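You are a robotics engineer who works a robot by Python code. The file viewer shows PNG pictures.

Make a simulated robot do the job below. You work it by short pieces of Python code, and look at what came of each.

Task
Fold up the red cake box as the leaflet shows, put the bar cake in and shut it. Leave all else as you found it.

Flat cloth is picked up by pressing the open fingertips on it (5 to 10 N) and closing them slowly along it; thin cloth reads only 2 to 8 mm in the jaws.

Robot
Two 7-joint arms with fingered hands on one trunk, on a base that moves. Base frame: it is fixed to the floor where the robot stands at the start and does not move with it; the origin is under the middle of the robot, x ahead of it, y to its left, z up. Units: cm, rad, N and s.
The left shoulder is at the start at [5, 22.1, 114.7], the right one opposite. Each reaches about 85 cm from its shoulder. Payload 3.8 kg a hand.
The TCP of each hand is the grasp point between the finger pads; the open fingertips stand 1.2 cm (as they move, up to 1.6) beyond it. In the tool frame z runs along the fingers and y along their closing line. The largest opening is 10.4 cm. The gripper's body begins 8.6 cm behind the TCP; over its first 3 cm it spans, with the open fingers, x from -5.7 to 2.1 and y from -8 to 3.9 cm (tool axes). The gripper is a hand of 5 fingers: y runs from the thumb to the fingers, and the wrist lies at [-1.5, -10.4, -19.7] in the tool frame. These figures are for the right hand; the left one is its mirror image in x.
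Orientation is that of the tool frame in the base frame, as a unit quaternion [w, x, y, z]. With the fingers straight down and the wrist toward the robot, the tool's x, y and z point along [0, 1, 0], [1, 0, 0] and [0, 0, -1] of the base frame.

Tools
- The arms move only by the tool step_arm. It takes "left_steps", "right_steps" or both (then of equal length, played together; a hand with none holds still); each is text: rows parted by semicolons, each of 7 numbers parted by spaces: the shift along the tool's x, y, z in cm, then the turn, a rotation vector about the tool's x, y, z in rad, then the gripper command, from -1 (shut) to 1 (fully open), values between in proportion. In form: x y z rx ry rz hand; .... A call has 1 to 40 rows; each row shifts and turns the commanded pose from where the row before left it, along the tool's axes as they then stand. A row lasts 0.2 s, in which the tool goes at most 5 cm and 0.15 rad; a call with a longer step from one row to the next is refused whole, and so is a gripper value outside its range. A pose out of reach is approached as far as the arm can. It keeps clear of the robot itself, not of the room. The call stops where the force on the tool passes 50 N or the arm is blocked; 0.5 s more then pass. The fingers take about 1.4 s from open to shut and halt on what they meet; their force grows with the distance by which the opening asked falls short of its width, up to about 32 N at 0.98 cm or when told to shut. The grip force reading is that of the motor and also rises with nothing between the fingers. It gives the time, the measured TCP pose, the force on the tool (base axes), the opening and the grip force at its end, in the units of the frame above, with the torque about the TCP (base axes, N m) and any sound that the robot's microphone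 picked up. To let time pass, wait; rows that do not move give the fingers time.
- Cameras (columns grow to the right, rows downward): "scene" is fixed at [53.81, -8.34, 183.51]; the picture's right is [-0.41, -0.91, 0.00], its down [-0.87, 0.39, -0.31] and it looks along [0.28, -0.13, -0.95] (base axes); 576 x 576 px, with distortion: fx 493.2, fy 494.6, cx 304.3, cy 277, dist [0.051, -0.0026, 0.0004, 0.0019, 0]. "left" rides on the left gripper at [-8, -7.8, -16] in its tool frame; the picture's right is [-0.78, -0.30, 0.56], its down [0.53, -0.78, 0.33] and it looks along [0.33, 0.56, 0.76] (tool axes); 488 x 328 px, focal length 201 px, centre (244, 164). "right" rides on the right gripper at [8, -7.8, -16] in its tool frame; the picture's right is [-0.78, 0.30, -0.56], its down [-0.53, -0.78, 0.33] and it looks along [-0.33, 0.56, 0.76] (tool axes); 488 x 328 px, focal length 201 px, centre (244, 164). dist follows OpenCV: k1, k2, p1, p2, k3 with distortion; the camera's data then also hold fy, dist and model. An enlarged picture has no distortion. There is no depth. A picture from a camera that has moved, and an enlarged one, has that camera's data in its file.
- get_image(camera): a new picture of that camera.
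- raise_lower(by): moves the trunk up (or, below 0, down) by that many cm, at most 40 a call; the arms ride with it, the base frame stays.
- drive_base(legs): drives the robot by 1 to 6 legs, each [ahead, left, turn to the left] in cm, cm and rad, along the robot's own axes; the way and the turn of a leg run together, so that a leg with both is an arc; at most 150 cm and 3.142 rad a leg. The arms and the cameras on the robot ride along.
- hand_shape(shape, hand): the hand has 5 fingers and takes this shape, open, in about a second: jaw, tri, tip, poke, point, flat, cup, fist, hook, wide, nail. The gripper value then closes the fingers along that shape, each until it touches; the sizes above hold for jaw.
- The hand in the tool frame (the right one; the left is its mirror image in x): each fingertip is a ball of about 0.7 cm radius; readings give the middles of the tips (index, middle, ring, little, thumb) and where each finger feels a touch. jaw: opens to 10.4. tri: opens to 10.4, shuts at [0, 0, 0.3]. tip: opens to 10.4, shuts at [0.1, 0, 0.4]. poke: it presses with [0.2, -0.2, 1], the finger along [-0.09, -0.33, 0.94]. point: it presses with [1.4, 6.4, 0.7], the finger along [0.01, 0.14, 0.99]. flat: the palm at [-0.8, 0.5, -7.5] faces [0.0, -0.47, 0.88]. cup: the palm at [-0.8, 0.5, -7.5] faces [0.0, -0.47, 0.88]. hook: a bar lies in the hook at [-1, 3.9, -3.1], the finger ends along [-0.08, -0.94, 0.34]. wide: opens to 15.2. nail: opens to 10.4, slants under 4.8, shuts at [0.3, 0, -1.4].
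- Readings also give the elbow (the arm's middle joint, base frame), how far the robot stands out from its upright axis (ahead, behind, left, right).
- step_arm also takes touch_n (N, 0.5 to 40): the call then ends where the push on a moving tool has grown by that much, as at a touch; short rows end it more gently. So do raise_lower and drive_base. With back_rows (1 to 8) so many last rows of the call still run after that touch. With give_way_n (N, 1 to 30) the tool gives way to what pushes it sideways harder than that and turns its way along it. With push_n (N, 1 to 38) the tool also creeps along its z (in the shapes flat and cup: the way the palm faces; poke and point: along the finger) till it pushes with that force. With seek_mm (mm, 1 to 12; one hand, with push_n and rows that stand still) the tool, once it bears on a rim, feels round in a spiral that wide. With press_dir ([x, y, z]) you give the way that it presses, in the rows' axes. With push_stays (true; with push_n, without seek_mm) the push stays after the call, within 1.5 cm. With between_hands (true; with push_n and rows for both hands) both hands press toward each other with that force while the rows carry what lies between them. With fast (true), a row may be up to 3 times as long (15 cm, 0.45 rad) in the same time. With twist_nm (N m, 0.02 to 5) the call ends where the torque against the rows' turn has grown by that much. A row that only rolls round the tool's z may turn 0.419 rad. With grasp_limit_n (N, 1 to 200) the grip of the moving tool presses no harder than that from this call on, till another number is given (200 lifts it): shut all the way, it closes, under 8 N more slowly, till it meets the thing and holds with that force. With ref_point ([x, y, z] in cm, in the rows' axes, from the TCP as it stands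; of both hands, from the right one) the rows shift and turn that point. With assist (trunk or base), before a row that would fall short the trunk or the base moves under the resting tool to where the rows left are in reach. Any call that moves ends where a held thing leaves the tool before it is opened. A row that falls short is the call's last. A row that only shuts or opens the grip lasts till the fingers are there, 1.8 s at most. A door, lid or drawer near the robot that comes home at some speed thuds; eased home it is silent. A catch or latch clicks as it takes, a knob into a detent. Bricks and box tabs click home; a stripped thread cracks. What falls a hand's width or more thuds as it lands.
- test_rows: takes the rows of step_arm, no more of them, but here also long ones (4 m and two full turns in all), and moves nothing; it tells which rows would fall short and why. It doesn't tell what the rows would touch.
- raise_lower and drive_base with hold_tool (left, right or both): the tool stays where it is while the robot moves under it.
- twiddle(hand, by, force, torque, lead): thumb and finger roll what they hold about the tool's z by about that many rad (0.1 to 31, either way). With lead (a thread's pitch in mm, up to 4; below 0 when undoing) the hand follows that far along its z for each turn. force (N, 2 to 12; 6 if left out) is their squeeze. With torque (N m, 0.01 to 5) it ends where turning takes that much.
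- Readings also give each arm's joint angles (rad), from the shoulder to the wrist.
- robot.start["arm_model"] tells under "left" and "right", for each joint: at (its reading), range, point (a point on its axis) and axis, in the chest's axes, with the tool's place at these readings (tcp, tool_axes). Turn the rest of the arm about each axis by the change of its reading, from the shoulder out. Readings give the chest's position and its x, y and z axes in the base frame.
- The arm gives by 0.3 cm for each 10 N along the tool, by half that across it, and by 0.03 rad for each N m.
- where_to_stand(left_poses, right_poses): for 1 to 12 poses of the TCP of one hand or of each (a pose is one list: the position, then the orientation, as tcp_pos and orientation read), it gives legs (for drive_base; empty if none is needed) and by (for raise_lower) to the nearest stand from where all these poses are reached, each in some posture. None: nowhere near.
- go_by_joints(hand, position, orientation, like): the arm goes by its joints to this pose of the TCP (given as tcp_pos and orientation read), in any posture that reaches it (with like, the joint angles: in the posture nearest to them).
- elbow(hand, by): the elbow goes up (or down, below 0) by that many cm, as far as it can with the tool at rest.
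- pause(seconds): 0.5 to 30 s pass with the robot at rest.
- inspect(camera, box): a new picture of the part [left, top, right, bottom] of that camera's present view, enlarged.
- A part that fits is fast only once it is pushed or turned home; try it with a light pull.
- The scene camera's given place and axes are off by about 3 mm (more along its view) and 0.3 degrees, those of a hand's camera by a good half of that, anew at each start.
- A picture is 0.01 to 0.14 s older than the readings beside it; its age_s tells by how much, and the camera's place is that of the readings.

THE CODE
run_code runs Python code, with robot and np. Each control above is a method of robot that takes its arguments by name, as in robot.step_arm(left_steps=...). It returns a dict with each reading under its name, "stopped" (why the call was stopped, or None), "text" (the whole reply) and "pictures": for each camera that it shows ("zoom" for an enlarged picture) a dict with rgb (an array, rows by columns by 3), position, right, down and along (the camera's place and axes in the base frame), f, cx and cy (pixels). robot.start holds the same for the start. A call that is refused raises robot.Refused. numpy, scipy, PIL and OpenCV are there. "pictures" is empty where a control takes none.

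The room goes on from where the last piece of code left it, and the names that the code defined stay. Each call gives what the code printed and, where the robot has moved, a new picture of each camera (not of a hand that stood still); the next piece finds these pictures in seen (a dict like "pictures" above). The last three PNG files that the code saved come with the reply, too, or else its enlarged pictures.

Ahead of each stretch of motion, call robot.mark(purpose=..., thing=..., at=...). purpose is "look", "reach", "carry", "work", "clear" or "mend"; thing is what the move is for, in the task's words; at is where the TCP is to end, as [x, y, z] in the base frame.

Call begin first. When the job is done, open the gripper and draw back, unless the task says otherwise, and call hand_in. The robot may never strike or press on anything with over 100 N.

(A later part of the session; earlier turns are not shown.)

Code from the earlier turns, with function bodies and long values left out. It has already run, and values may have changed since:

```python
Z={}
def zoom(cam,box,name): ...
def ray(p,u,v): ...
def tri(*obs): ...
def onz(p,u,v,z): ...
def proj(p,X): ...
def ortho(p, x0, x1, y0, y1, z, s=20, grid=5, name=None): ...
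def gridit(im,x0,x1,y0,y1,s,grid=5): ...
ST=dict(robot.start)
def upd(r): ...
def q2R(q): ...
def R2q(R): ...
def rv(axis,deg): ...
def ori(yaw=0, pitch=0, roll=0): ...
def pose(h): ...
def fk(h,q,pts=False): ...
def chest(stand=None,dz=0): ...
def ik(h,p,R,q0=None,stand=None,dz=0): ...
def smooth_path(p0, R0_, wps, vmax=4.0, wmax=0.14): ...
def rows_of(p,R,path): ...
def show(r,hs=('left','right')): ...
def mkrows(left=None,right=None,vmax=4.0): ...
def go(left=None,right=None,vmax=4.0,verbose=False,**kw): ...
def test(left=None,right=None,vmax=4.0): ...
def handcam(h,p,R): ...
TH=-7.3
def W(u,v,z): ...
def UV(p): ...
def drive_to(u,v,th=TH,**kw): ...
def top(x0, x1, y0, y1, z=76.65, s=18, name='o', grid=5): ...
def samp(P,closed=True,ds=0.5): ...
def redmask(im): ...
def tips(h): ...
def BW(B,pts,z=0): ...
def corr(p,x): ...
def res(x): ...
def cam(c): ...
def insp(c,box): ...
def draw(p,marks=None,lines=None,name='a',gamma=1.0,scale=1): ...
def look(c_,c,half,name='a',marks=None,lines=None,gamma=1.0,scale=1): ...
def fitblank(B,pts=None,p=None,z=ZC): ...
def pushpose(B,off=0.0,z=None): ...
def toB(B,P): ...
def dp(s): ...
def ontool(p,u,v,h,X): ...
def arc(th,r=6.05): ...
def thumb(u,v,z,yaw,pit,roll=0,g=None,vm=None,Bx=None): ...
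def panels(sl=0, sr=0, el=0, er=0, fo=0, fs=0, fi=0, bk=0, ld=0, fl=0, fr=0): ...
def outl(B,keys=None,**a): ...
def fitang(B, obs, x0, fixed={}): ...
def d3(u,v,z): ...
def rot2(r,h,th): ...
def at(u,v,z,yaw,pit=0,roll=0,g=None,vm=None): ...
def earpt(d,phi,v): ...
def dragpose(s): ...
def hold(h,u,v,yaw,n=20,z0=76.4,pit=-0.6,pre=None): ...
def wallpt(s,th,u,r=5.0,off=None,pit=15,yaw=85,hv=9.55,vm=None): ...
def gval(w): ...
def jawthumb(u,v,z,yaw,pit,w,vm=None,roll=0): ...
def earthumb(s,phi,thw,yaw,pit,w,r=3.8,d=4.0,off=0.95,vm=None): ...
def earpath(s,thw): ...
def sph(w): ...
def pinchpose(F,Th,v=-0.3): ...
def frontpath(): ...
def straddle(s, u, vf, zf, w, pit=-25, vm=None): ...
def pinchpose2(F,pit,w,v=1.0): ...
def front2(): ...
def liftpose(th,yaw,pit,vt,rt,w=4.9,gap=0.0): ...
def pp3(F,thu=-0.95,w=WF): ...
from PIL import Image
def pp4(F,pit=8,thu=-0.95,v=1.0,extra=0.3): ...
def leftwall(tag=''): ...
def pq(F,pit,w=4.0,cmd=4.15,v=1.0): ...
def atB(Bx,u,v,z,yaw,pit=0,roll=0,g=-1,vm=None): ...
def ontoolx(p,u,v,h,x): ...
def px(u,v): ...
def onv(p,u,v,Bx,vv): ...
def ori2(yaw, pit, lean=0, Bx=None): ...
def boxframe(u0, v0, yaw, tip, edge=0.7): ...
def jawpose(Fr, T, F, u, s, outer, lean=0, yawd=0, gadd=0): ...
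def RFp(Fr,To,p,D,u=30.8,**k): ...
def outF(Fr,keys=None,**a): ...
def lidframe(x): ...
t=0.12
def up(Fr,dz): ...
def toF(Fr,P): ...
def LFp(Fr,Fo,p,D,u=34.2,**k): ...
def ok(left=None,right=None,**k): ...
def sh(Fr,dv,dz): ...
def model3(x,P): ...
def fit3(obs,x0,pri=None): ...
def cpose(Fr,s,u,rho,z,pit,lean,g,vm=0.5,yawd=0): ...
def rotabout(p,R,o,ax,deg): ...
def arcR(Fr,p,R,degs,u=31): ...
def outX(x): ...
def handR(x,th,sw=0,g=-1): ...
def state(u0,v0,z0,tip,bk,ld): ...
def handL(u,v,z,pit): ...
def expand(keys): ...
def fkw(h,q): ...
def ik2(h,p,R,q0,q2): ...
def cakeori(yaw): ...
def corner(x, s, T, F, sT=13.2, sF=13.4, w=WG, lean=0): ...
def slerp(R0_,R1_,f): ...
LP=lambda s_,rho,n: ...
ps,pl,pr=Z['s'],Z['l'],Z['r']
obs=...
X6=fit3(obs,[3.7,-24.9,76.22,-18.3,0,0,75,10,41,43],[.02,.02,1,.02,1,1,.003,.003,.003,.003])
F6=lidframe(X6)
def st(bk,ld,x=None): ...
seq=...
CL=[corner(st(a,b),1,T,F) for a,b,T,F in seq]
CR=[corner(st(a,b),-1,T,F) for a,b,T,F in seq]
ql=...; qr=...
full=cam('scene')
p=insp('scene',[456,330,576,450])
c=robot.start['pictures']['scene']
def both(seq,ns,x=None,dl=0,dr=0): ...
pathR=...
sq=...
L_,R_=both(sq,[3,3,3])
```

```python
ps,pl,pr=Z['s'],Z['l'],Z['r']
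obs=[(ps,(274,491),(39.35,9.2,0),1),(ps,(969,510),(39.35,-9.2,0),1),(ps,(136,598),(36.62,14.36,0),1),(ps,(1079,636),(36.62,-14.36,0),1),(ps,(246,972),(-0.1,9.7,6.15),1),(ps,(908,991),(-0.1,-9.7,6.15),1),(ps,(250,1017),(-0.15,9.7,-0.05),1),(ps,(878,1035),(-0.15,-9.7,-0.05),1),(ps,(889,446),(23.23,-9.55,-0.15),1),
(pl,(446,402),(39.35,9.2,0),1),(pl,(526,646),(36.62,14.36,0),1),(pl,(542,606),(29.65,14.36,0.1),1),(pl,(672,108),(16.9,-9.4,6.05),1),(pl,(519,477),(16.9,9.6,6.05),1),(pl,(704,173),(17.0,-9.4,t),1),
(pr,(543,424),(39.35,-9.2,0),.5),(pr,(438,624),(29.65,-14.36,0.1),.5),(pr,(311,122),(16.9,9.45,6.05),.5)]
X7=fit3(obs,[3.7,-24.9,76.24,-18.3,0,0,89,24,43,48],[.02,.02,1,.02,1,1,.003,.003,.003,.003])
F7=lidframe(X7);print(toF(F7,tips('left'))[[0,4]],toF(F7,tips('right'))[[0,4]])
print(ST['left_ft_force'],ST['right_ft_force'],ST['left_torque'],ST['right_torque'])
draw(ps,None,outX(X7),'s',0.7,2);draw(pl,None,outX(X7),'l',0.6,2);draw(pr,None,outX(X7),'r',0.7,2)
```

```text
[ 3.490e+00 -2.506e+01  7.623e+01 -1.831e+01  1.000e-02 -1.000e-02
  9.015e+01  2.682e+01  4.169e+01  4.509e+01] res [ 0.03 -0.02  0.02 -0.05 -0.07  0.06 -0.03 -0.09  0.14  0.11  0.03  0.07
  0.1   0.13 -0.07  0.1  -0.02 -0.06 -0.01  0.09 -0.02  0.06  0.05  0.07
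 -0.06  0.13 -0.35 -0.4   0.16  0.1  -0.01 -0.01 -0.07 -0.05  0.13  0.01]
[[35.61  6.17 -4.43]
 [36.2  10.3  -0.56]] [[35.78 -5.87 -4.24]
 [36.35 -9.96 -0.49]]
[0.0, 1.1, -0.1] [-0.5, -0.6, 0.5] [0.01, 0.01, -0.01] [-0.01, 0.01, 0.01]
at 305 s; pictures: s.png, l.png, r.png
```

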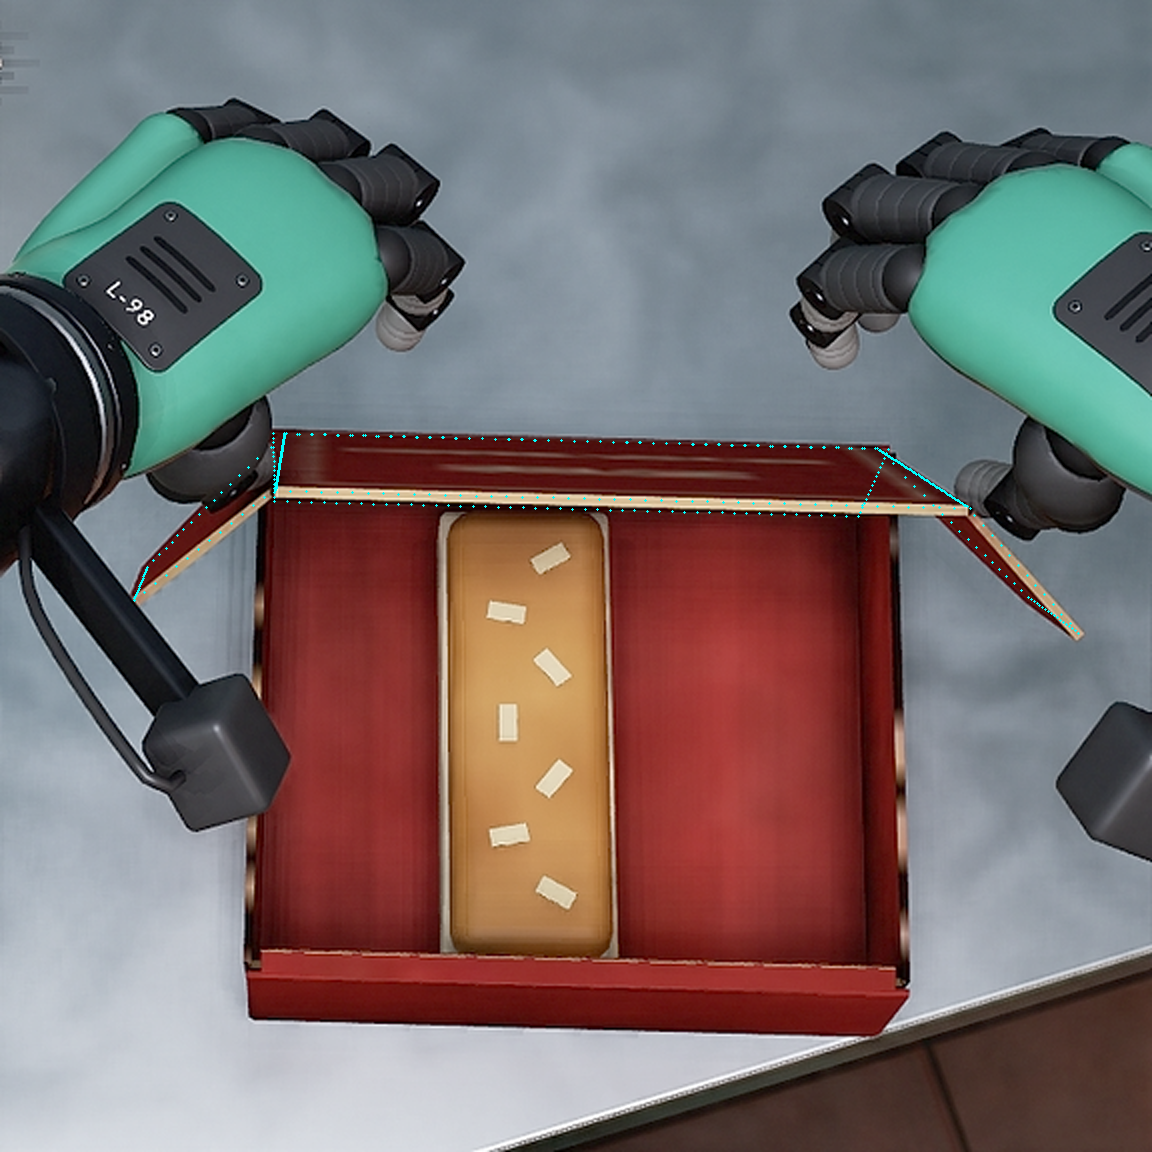

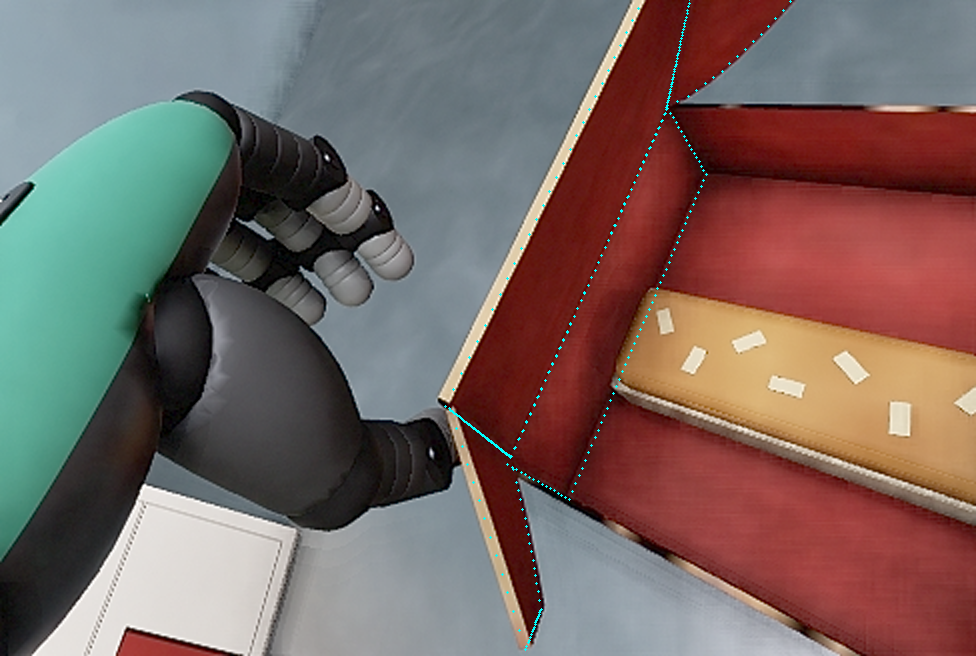

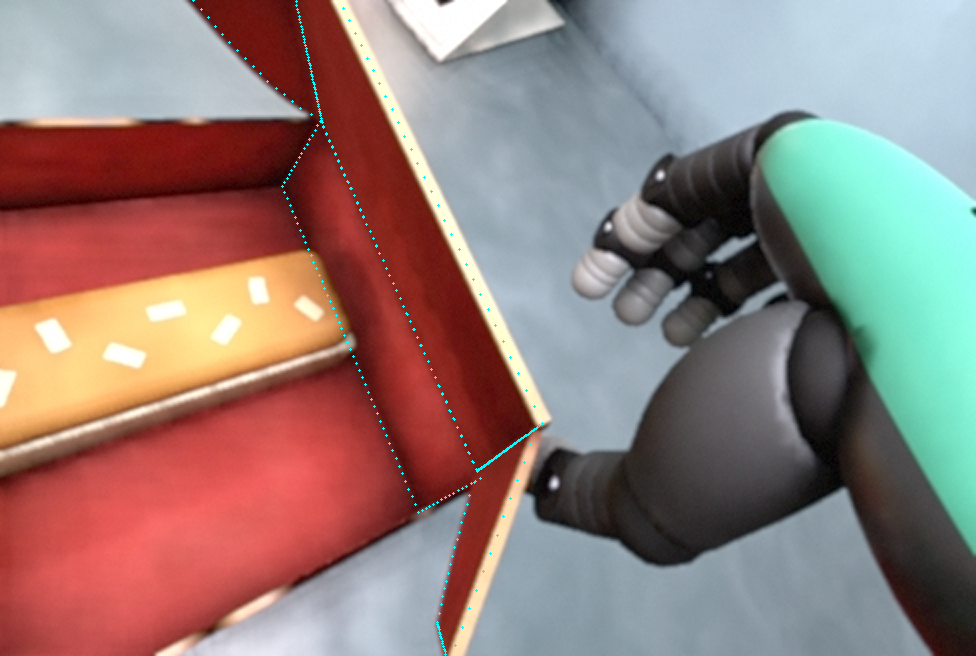

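```python
def both2(seq,ns,x,dl=0,dr=0):
    # seq rows: (ld, T, F, sT); gap follows from the thumb-index distance
    L,R=[],[]
    for a,b,n in zip(seq[:-1],seq[1:],ns):
        for i in range(1,n+1):
            f=i/n;m=lambda k:np.array(a[k],float)*(1-f)+np.array(b[k],float)*f
            xx=st(90,m(0),x);T,F,sT=m(1),m(2),m(3);w=m(4)
            L.append(corner(xx,1,T+[dl,0],F+[dl,0],sT,sT+0.1,w)+(5,));R.append(corner(xx,-1,T+[dr,0],F+[dr,0],sT,sT+0.1,w)+(5,))
    return L,R
def Fof(T,w,n=0.85): return (T[0]-np.sqrt((w+1.5)**2+0.36-(n-T[1])**2-0.01),n)
row=lambda ld,T,sT,w:(ld,T,Fof(T,w),sT,w)
seat=[(27,(0.95,0.55),(-3.1,4.35),13.05,4.1),row(27,(2.7,-0.85),12.6,4.1),row(27,(4.2,-2.2),12.0,5.3),row(27,(4.85,-3.15),11.8,5.4)]
sq1=[seat[-1],row(27,(4.45,-3.35),11.8,5.4),row(27,(3.8,-3.98),11.8,5.4),row(27,(2.9,-4.45),11.8,5.4)]
sq2=[sq1[-1],row(27,(1.7,-4.5),11.8,5.4),row(28,(0.6,-4.4),11.8,5.4)]
La,Ra=both2(seat,[4,3,2],X7);Lb,Rb_=both2(sq1,[1,2,2],X7);Lc,Rc_=both2(sq2,[2,2],X7)
for nm,(p,R,g,_),th in (('seat',Ra[-1],43),('mid',Rb_[-1],66),('end',Rc_[-1],93)):
    xx=st(90,27,X7);xx[9]=th
    print(nm,'yaw/pitch',round(np.degrees(np.arctan2(R[1,1],R[0,1]))-TH-X7[3]),round(np.degrees(np.arcsin(R[2,1]))),'lid corner in tool',((model3(xx,[39.35,-9.2,0])-p)@R).round(1),'flap top corner',((model3(xx,[36.62,-14.36,0])-p)@R).round(1),'flap edge at thumb',((model3(xx,[35.03,-14.36,0])-p)@R).round(1),'lid edge 3cm in',((model3(xx,[39.35,-6,0])-p)@R).round(1))
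pL,RL=pose('left');pR,RR=pose('right')
print(len(smooth_path(pL,RL,La+Lb+Lc)),len(smooth_path(pR,RR,Ra+Rb_+Rc_)),len(La+Lb+Lc))
test(left=La+Lb+Lc,right=Ra+Rb_+Rc_)
```

```text
seat yaw/pitch 53 16 lid corner in tool [ 2.2  2.2 -3.5] flap top corner [ 1.5 -2.9 -0.8] flap edge at thumb [ 0.9 -2.9  0.7] lid edge 3cm in [ 4.2  4.6 -2.8]
mid yaw/pitch 38 22 lid corner in tool [ 1.   1.8 -3.9] flap top corner [ 1.2 -3.3 -0.9] flap edge at thumb [ 0.8 -3.3  0.6] lid edge 3cm in [ 3.5  3.6 -3.1]
end yaw/pitch 39 22 lid corner in tool [-0.9  0.6 -4.5] flap top corner [ 1.5 -3.4 -1. ] flap edge at thumb [ 1.  -3.4  0.6] lid edge 3cm in [ 1.6  2.5 -3.7]
19 19 18
every row is in reach
left fingertips at the last pose, as now bent (base frame): [[84.2, -25.2, 92.9], [85.7, -24.5, 92.9], [87.2, -23.7, 93.3], [88.3, -22.8, 94.6], [82.5, -20.2, 90.9]]
right fingertips at the last pose, as now bent (base frame): [[79.3, -35.5, 92.8], [79.8, -37.0, 92.9], [80.0, -38.7, 93.2], [80.1, -40.2, 94.4], [74.4, -37.3, 90.8]]
at 305 s; pictures: scene
```

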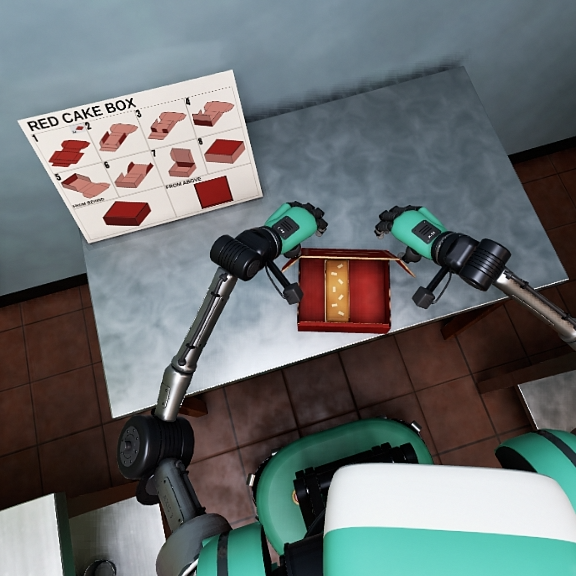

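```python
cl=[sq2[-1],row(36,(0.6,-4.1),11.8,5.4),row(48,(0.62,-3.6),11.9,5.4),row(61,(0.72,-3.1),12.2,5.4),row(72,(1.7,-2.5),12.6,5.4),row(90,(1.9,-2.3),12.8,5.4)]
Ld,Rd=both2(cl,[2,3,3,3,4],X7)
test(left=La+Lb+Lc+Ld,right=Ra+Rb_+Rc_+Rd)
for p,R,g,_ in Rd[::3]: print(UV(p).round(1),'wrist',UV(p+R@[-1.5,-10.4,-19.7]).round(0),'cam',UV(p+R@[8,-7.8,-16]).round(0))
if ok(left=La,right=Ra):
    robot.mark(purpose="mend",thing="lid's flaps, thumbs onto their edges",at=Ra[-1][0].round(1).tolist())
    r=go(left=La,right=Ra);print(r.get('left_touch'),r.get('right_touch'),UV(r['right_elbow']))
    xe=st(90,27,X7);Fe=lidframe(xe);print(toF(Fe,tips('left'))[[0,4]],toF(Fe,tips('right'))[[0,4]])
    look('scene',model3(X6,[11,0,0])+[0,0,10],17,'s',gamma=0.7,scale=2,lines=outX(xe))
    look('left',model3(xe,[35,11,0]),7,'l',gamma=0.6,scale=2,lines=outX(xe))
    look('right',model3(xe,[35,-11,0]),7,'r',gamma=0.7,scale=2,lines=outX(xe))
```

```text
every row is in reach
left fingertips at the last pose, as now bent (base frame): [[77.2, -22.0, 82.8], [78.8, -22.7, 82.8], [80.4, -23.2, 83.2], [81.9, -23.3, 84.4], [79.6, -17.6, 80.3]]
right fingertips at the last pose, as now bent (base frame): [[72.5, -32.0, 82.8], [73.9, -32.8, 82.8], [75.3, -33.8, 83.1], [76.4, -34.9, 84.3], [70.4, -36.7, 80.2]]
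[ 10.1 -35.4  91.8] wrist [ -5. -44. 106.] cam [ -6. -34. 103.]
[  8.7 -34.7  90.2] wrist [ -6. -46. 102.] cam [ -8. -36. 100.]
[  7.4 -34.1  88.3] wrist [ -5. -49. 100.] cam [ -9. -39.  98.]
[  6.2 -34.2  86.4] wrist [ -3. -50.  98.] cam [ -9. -41.  97.]
[  5.4 -34.2  83.9] wrist [ -2. -51.  96.] cam [ -8. -43.  94.]
every row is in reach
left fingertips at the last pose, as now bent (base frame): [[85.8, -22.4, 93.0], [87.5, -22.1, 93.0], [89.2, -21.7, 93.4], [90.5, -21.2, 94.7], [85.3, -17.0, 91.5]]
right fingertips at the last pose, as now bent (base frame): [[78.2, -38.5, 93.0], [79.0, -39.9, 93.0], [79.7, -41.4, 93.4], [80.3, -42.8, 94.6], [73.7, -41.5, 91.5]]
stopped: None t 307.5 []
  left [85.94, -19.61, 92.77] [0.144, 0.984, 0.099, 0.014] F [0.5, 1.2, 0.9] gap 5.32 gf 0.0 elb [60.95, 17.07, 98.09]
  right [75.97, -40.3, 92.69] [0.073, 0.515, 0.845, 0.122] F [-0.3, -0.4, 0.7] gap 5.33 gf 0.1 elb [34.09, -63.83, 103.81]
None None [-28.40110046 -67.98987051 103.81      ]
[[35.23  8.47 -0.81]
 [35.12 14.18  3.14]] [[ 35.17  -8.31  -0.76]
 [ 35.13 -14.08   3.28]]
at 308 s; pictures: scene, right, left, s.png, l.png, r.png
```

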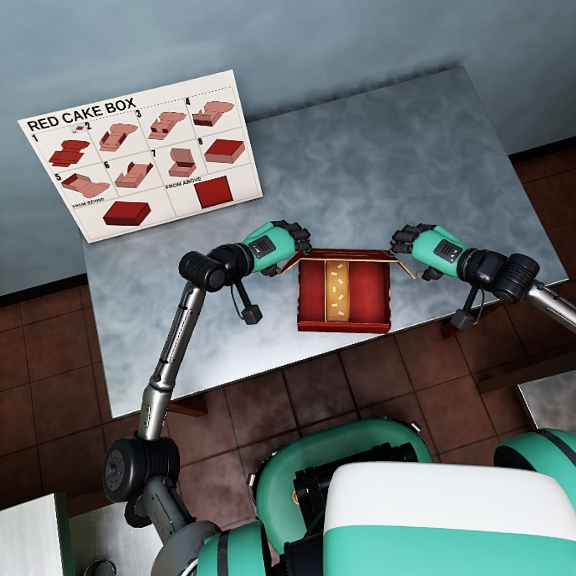

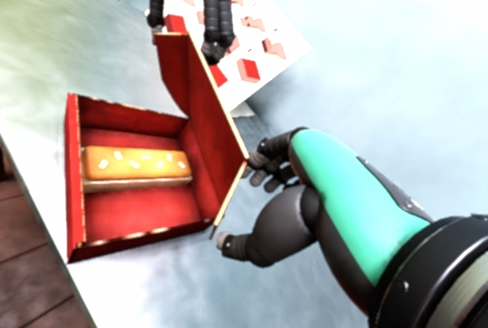

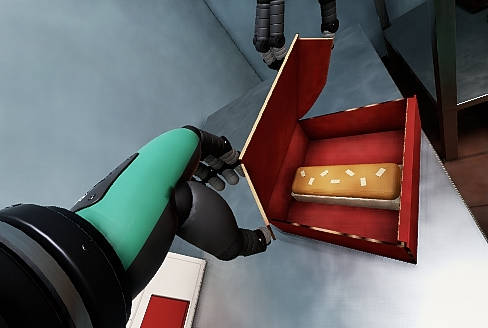

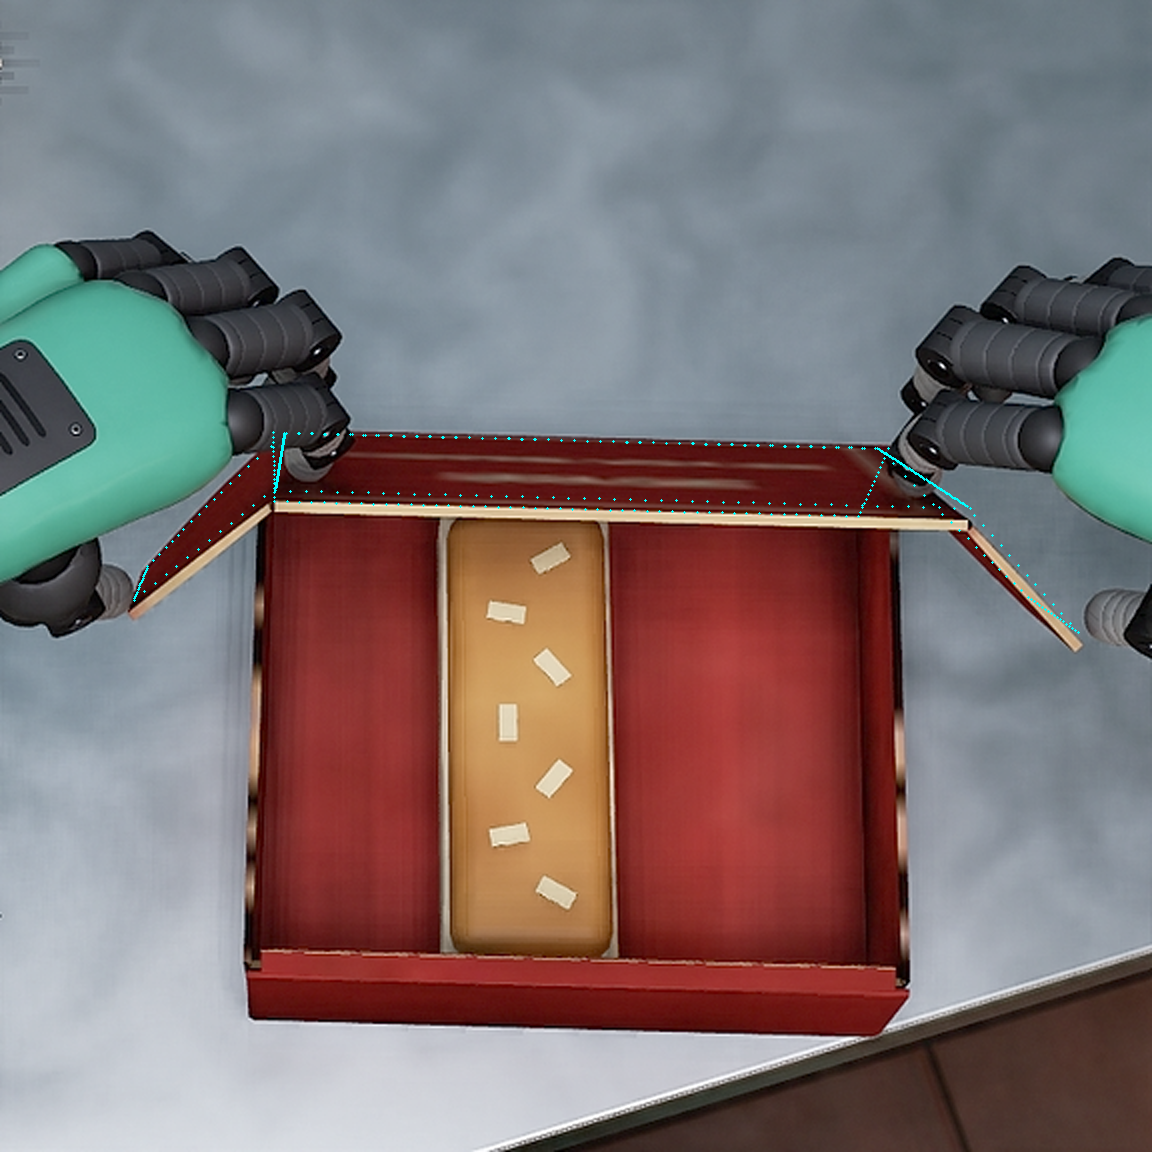

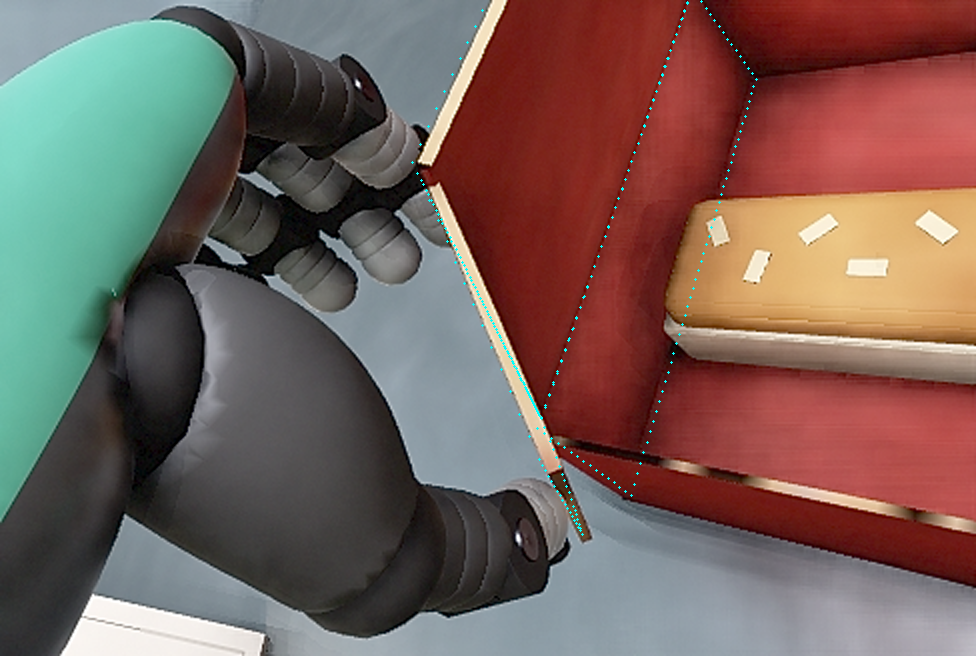

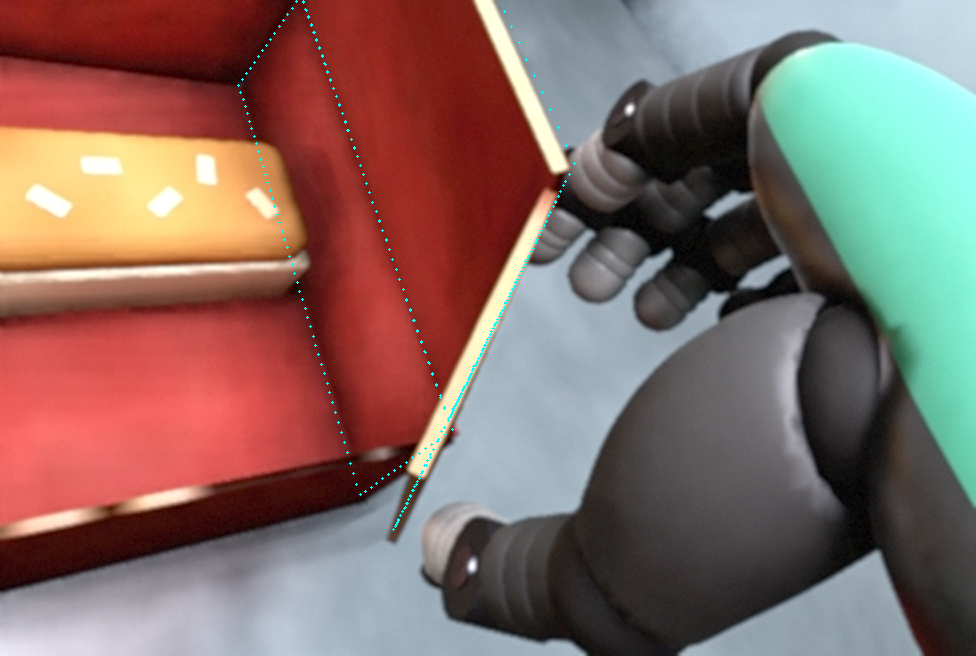

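```python
def both3(seq,ns,x,dL=(0,0),dR=(0,0),nF=1.1):
    L,R=[],[]
    for a,b,n in zip(seq[:-1],seq[1:],ns):
        for i in range(1,n+1):
            f=i/n;m=lambda k:np.array(a[k],float)*(1-f)+np.array(b[k],float)*f
            xx=st(90,m(0),x);sT=m(2);w=m(3);nf=nF if len(a)<5 else m(4)
            for s,d,O in((1,dL,L),(-1,dR,R)):
                T=m(1)+d;O.append(corner(xx,s,T,Fof(T,w,nf),sT,sT+0.1,w)+(5,))
    return L,R
s1=[(28.1,(4.85,-2.95),11.8,5.4),(28.1,(4.55,-3.3),11.8,5.4),(28.1,(3.8,-4.0),11.8,5.4),(28.1,(3.0,-4.42),11.8,5.4)]
L_,R_=both3(s1,[2,2,2],X7,(0,0),(0,-0.1))
if ok(left=L_,right=R_):
    robot.mark(purpose="work",thing="lid's flaps, press them inward",at=R_[-1][0].round(1).tolist())
    r=go(left=L_,right=R_);print(r.get('left_touch'),r.get('right_touch'),UV(r['right_elbow']))
    xe=st(90,28.1,X7);xe[8:]=65;Fe=lidframe(xe);print(toF(Fe,tips('left'))[[0,4]],toF(Fe,tips('right'))[[0,4]])
    look('scene',model3(X6,[11,0,0])+[0,0,10],17,'s',gamma=0.7,scale=2,lines=outX(xe))
    look('left',model3(xe,[35,11,0]),7,'l',gamma=0.6,scale=2,lines=outX(xe))
    look('right',model3(xe,[35,-11,0]),7,'r',gamma=0.7,scale=2,lines=outX(xe))
```

```text
every row is in reach
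left fingertips at the last pose, as now bent (base frame): [[85.9, -23.5, 93.2], [87.4, -22.7, 93.2], [88.8, -21.7, 93.6], [89.9, -20.8, 94.7], [83.3, -17.6, 90.6]]
right fingertips at the last pose, as now bent (base frame): [[79.0, -38.0, 93.2], [79.3, -39.7, 93.2], [79.4, -41.4, 93.6], [79.3, -43.0, 94.8], [72.8, -39.6, 90.5]]
stopped: None t 309.2 []
  left [84.82, -20.31, 92.36] [0.196, 0.949, 0.244, 0.05] F [0.5, 2.2, -0.7] gap 5.39 gf 0.1 elb [57.49, 19.46, 95.78]
  right [75.99, -39.21, 92.36] [0.134, 0.638, 0.743, 0.154] F [-1.0, -0.6, 0.4] gap 5.46 gf 0.1 elb [32.33, -60.52, 97.77]
[None, None, None, None, [-0.45, -3.39, 0.45]] [None, None, None, None, [0.36, -3.16, 0.38]] [-30.56741854 -64.93033362  97.77      ]
[[35.16  8.01 -1.07]
 [35.1  12.38  4.47]] [[ 35.06  -8.05  -1.37]
 [ 35.03 -12.38   4.33]]
at 309 s; pictures: scene, right, left, s.png, l.png, r.png
```

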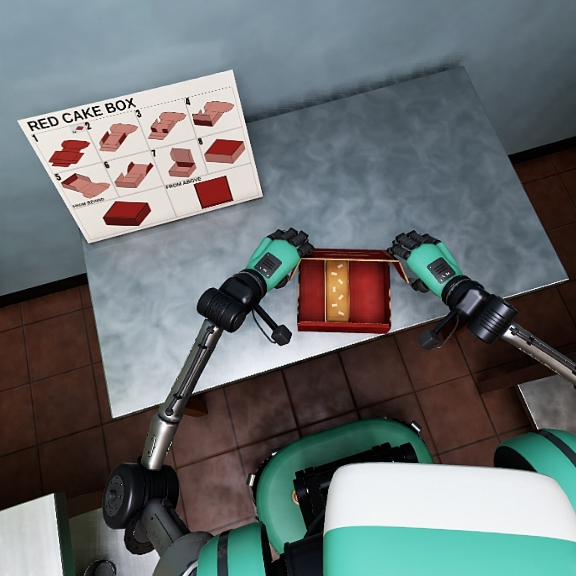

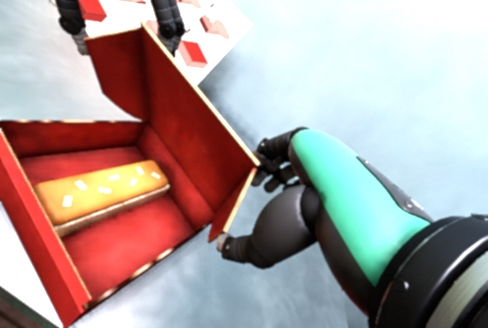

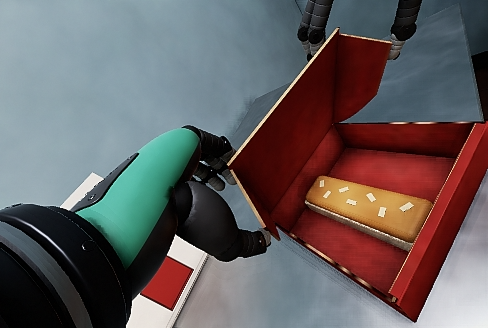

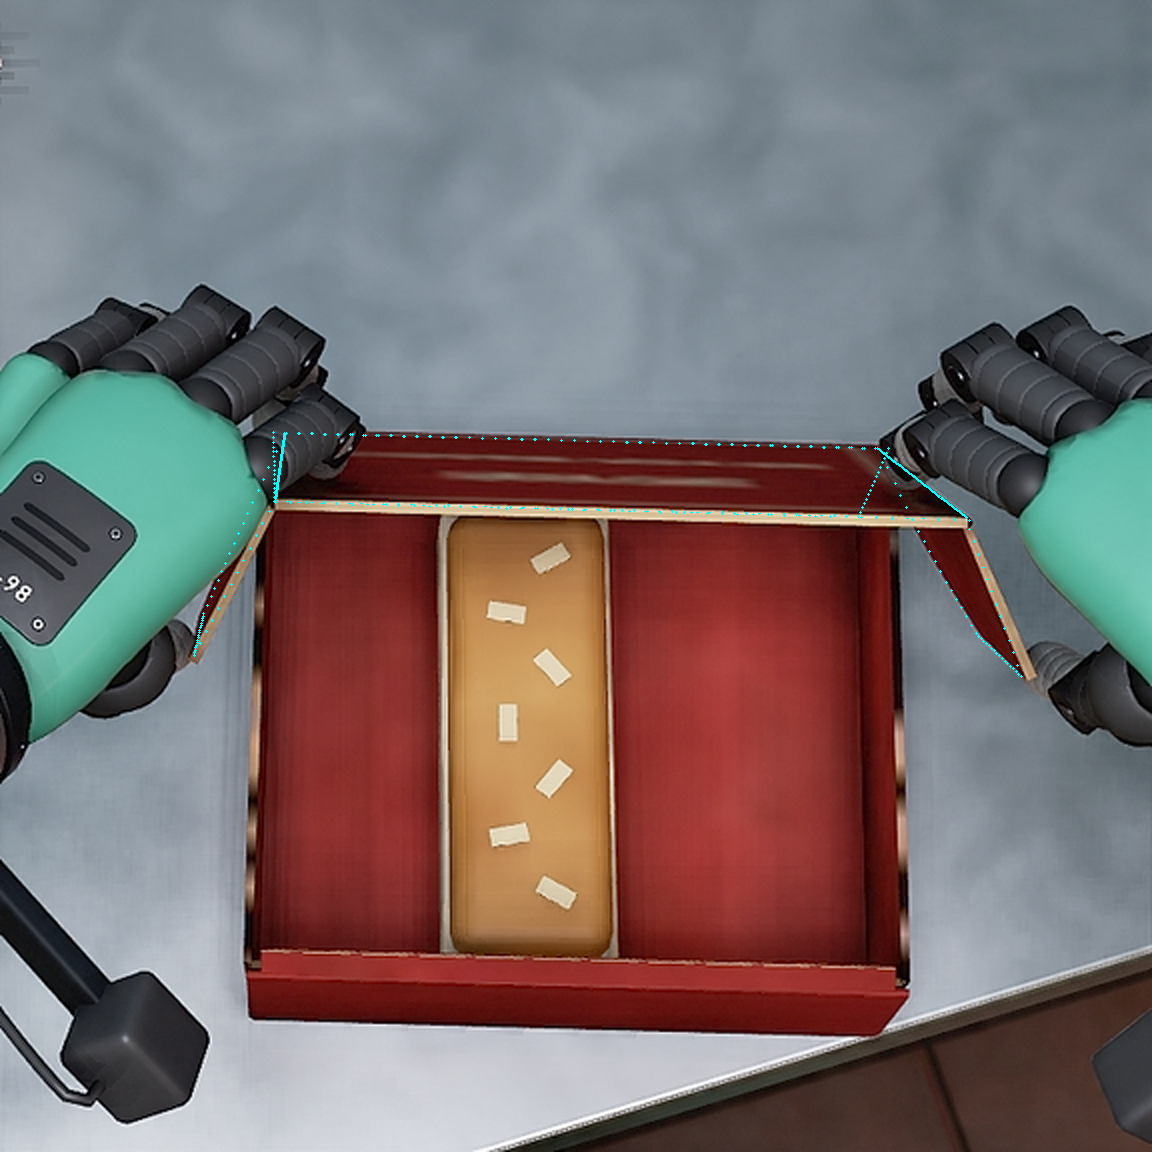

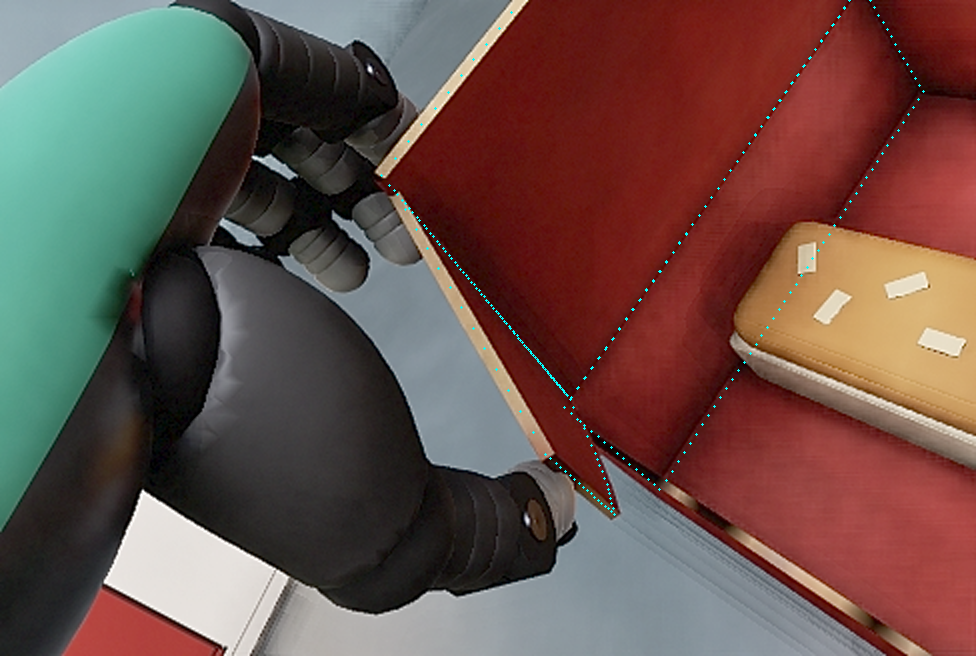

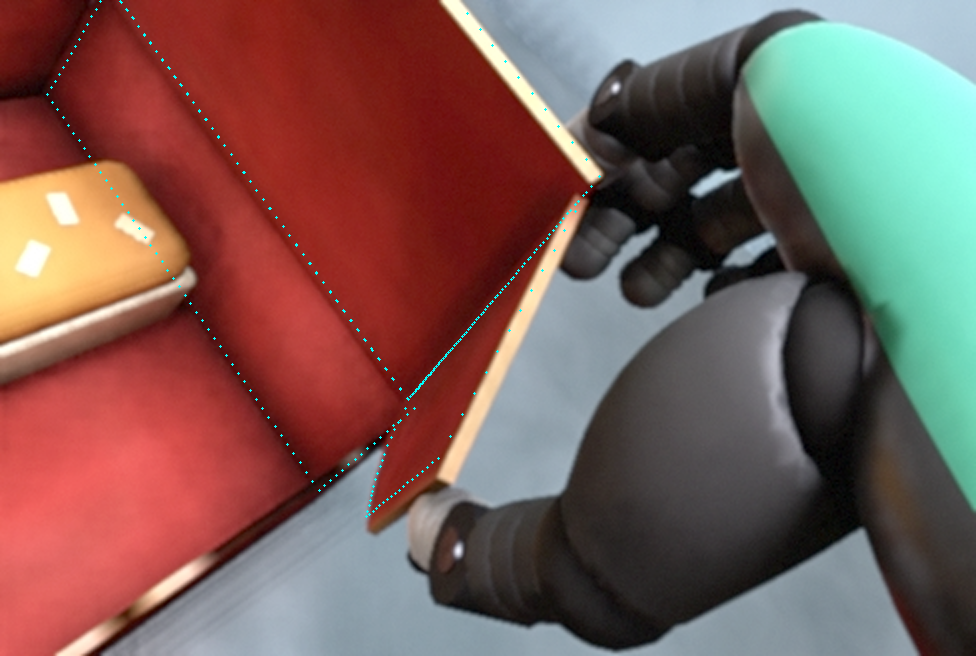

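```python
s2=[(28.1,(3.0,-4.42),11.8,5.4),(28.1,(1.75,-4.55),11.8,5.4),(28.5,(0.55,-4.4),11.8,5.4)]
L_,R_=both3(s2,[2,3],X7,(0,0),(-0.12,-0.05))
if ok(left=L_,right=R_):
    robot.mark(purpose="work",thing="lid's flaps, press them inward",at=R_[-1][0].round(1).tolist())
    r=go(left=L_,right=R_);print(r.get('left_touch'),r.get('right_touch'),UV(r['right_elbow']))
    xe=st(90,28.5,X7);xe[8:]=90;Fe=lidframe(xe);print(toF(Fe,tips('left'))[[0,4]],toF(Fe,tips('right'))[[0,4]])
    look('scene',model3(X6,[11,0,0])+[0,0,10],15,'s',gamma=0.7,scale=2)
    look('left',model3(xe,[27,2,0]),12,'l',gamma=0.55,scale=2)
    look('right',model3(xe,[27,-2,0]),12,'r',gamma=0.6,scale=2)
```

```text
every row is in reach
left fingertips at the last pose, as now bent (base frame): [[84.8, -25.7, 93.2], [86.3, -24.9, 93.2], [87.7, -23.9, 93.5], [88.9, -23.0, 94.7], [82.3, -19.7, 90.5]]
right fingertips at the last pose, as now bent (base frame): [[79.9, -35.5, 93.2], [80.2, -37.2, 93.2], [80.3, -38.9, 93.5], [80.3, -40.4, 94.7], [73.7, -37.3, 90.4]]
stopped: None t 310.7 []
  left [83.67, -22.41, 92.26] [0.196, 0.949, 0.24, 0.05] F [0.8, 3.1, 0.4] gap 5.67 gf 0.9 elb [58.0, 18.09, 94.54]
  right [76.71, -36.76, 92.13] [0.135, 0.632, 0.746, 0.161] F [-0.9, -4.0, -0.4] gap 5.47 gf 0.1 elb [33.85, -59.23, 95.82]
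[[-0.85, 3.01, 0.56], None, None, None, [-0.45, -3.3, 0.44]] [[0.95, 2.98, 0.31], None, None, None, [0.51, -3.3, 0.4]] [-29.22365233 -63.45765158  95.82      ]
[[35.13  5.52 -1.  ]
 [34.98  9.89  4.53]] [[35.11 -5.52 -0.99]
 [35.   -9.78  4.78]]
at 311 s; pictures: scene, right, left, s.png, l.png, r.png
```

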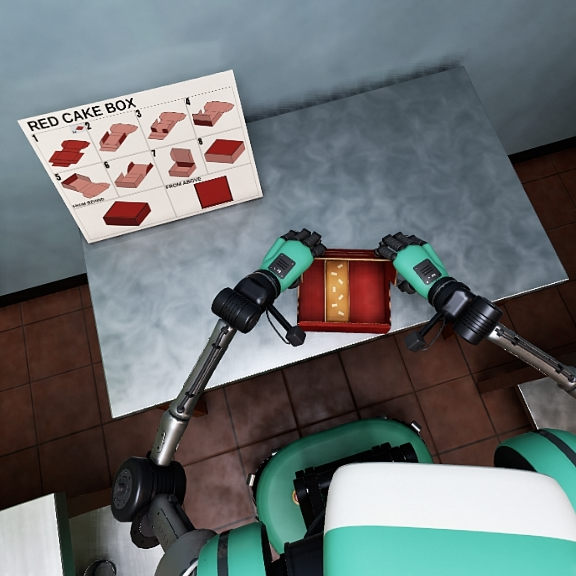

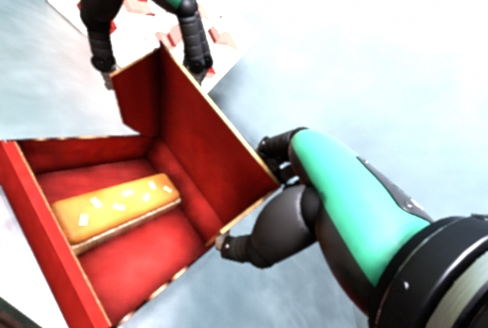

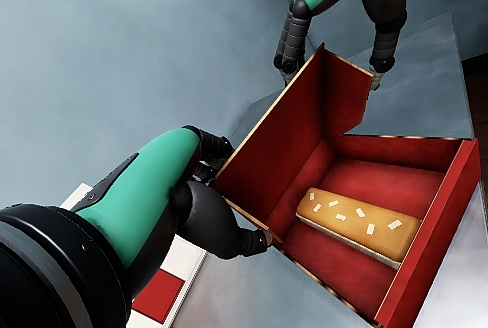

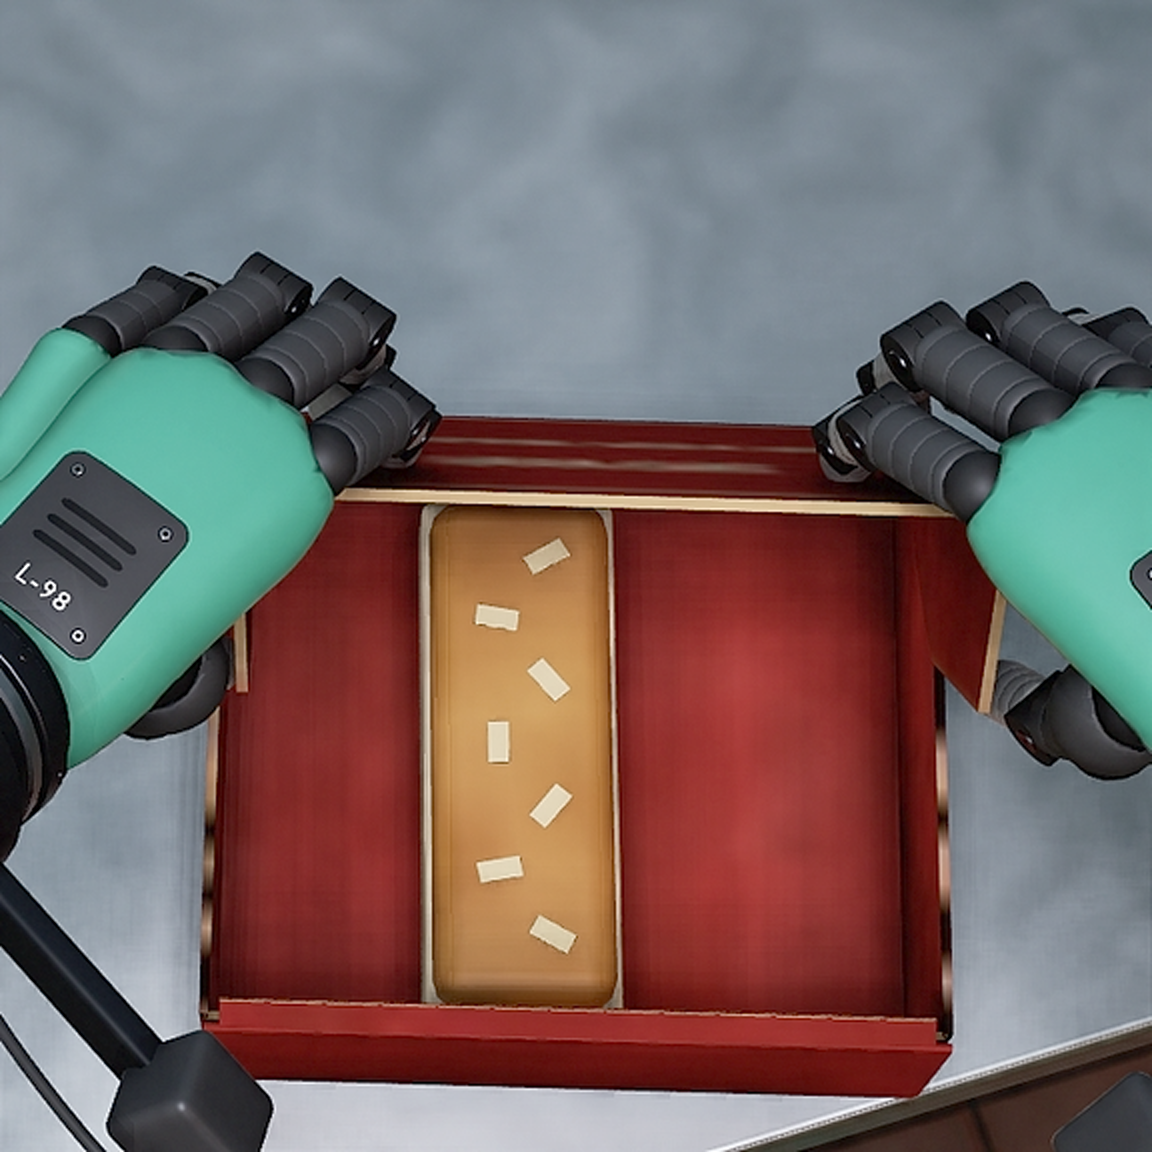

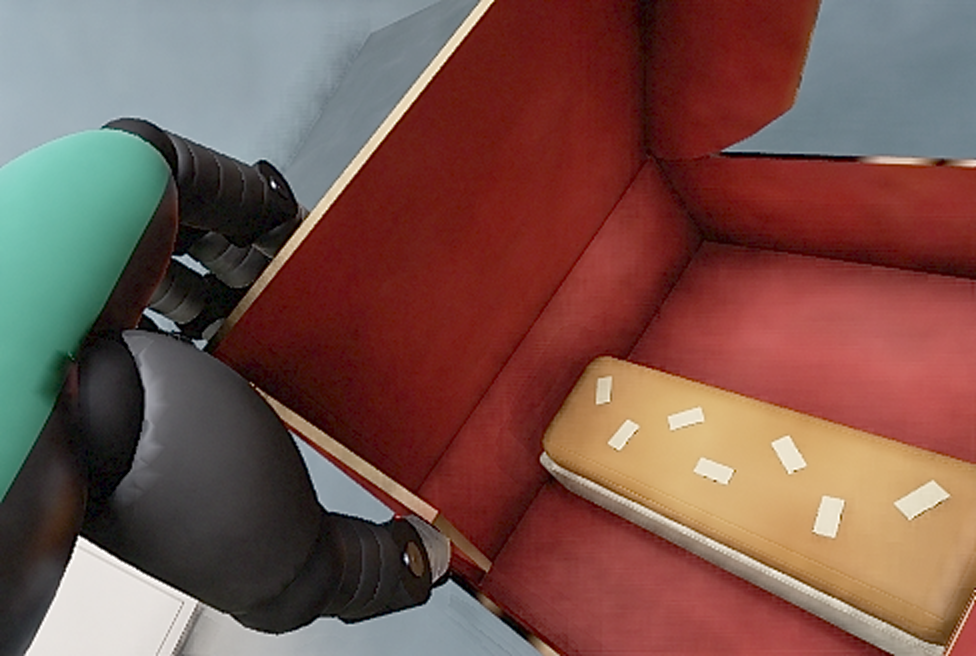

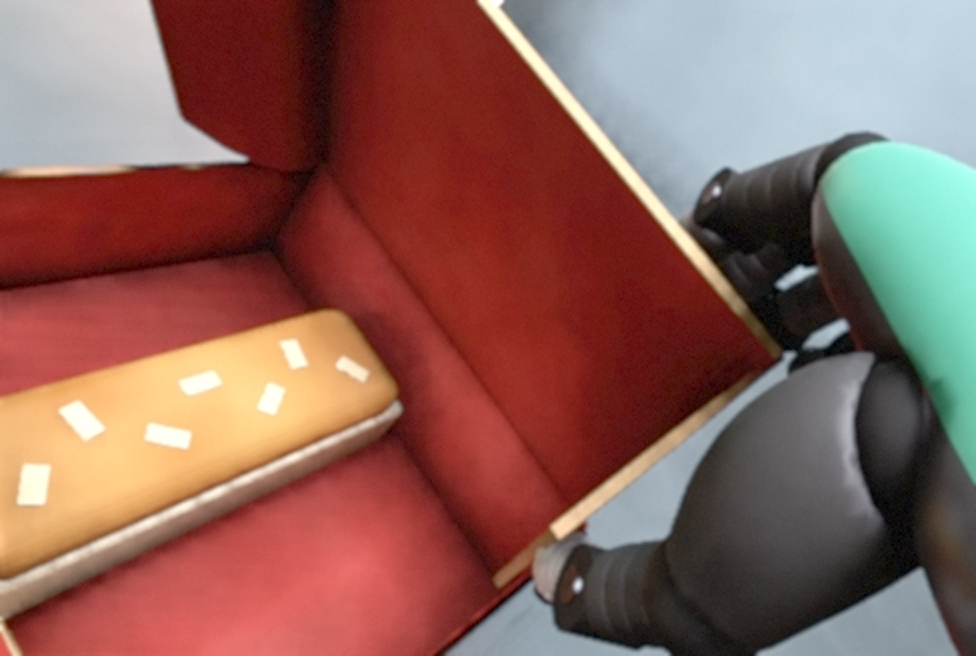

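```python
ps,pl,pr=Z['s'],Z['l'],Z['r']
obs=[(ps,(242,690),(36.62,14.36,0),1),(ps,(985,711),(36.62,-14.36,0),1),(ps,(950,1047),(-0.1,-9.7,6.15),1),(ps,(917,1096),(-0.15,-9.7,-0.05),1),(ps,(221,1000),(0.72,9.3,6.25),1),(ps,(936,1019),(0.72,-9.3,6.25),1),
(pl,(434,519),(36.62,14.36,0),1),(pl,(487,568),(29.65,14.36,0),1),(pl,(792,104),(29.65,-14.36,0.1),1),(pl,(211,351),(39.35,9.2,0),1),(pl,(702,240),(17.0,-9.4,t),1),
(pr,(555,532),(36.62,-14.36,0),.4),(pr,(780,355),(39.35,-9.2,0),.4),(pr,(183,117),(29.65,14.36,0.1),.4)]
x0=X7.copy();x0[7]=28.5;x0[8:]=93
X8=fit3(obs,x0,[.3,.3,1,.2,1,1,.1,.01,.002,.002])
draw(ps,None,outX(X8),'s',0.7,2);draw(pl,None,outX(X8),'l',0.55,2);draw(pr,None,outX(X8),'r',0.6,2)
```

```text
[ 3.500e+00 -2.507e+01  7.638e+01 -1.833e+01  1.000e-01  3.000e-02
  9.030e+01  2.804e+01  9.287e+01  9.093e+01] res [ 0.03 -0.03  0.03 -0.05  0.09 -0.   -0.04  0.03  0.08 -0.12  0.05 -0.11
  0.03  0.03  0.05  0.04  0.02  0.04 -0.08  0.19  0.22  0.11  0.05 -0.08
  0.02 -0.03  0.08 -0.09]
at 311 s; pictures: s.png, l.png, r.png
```

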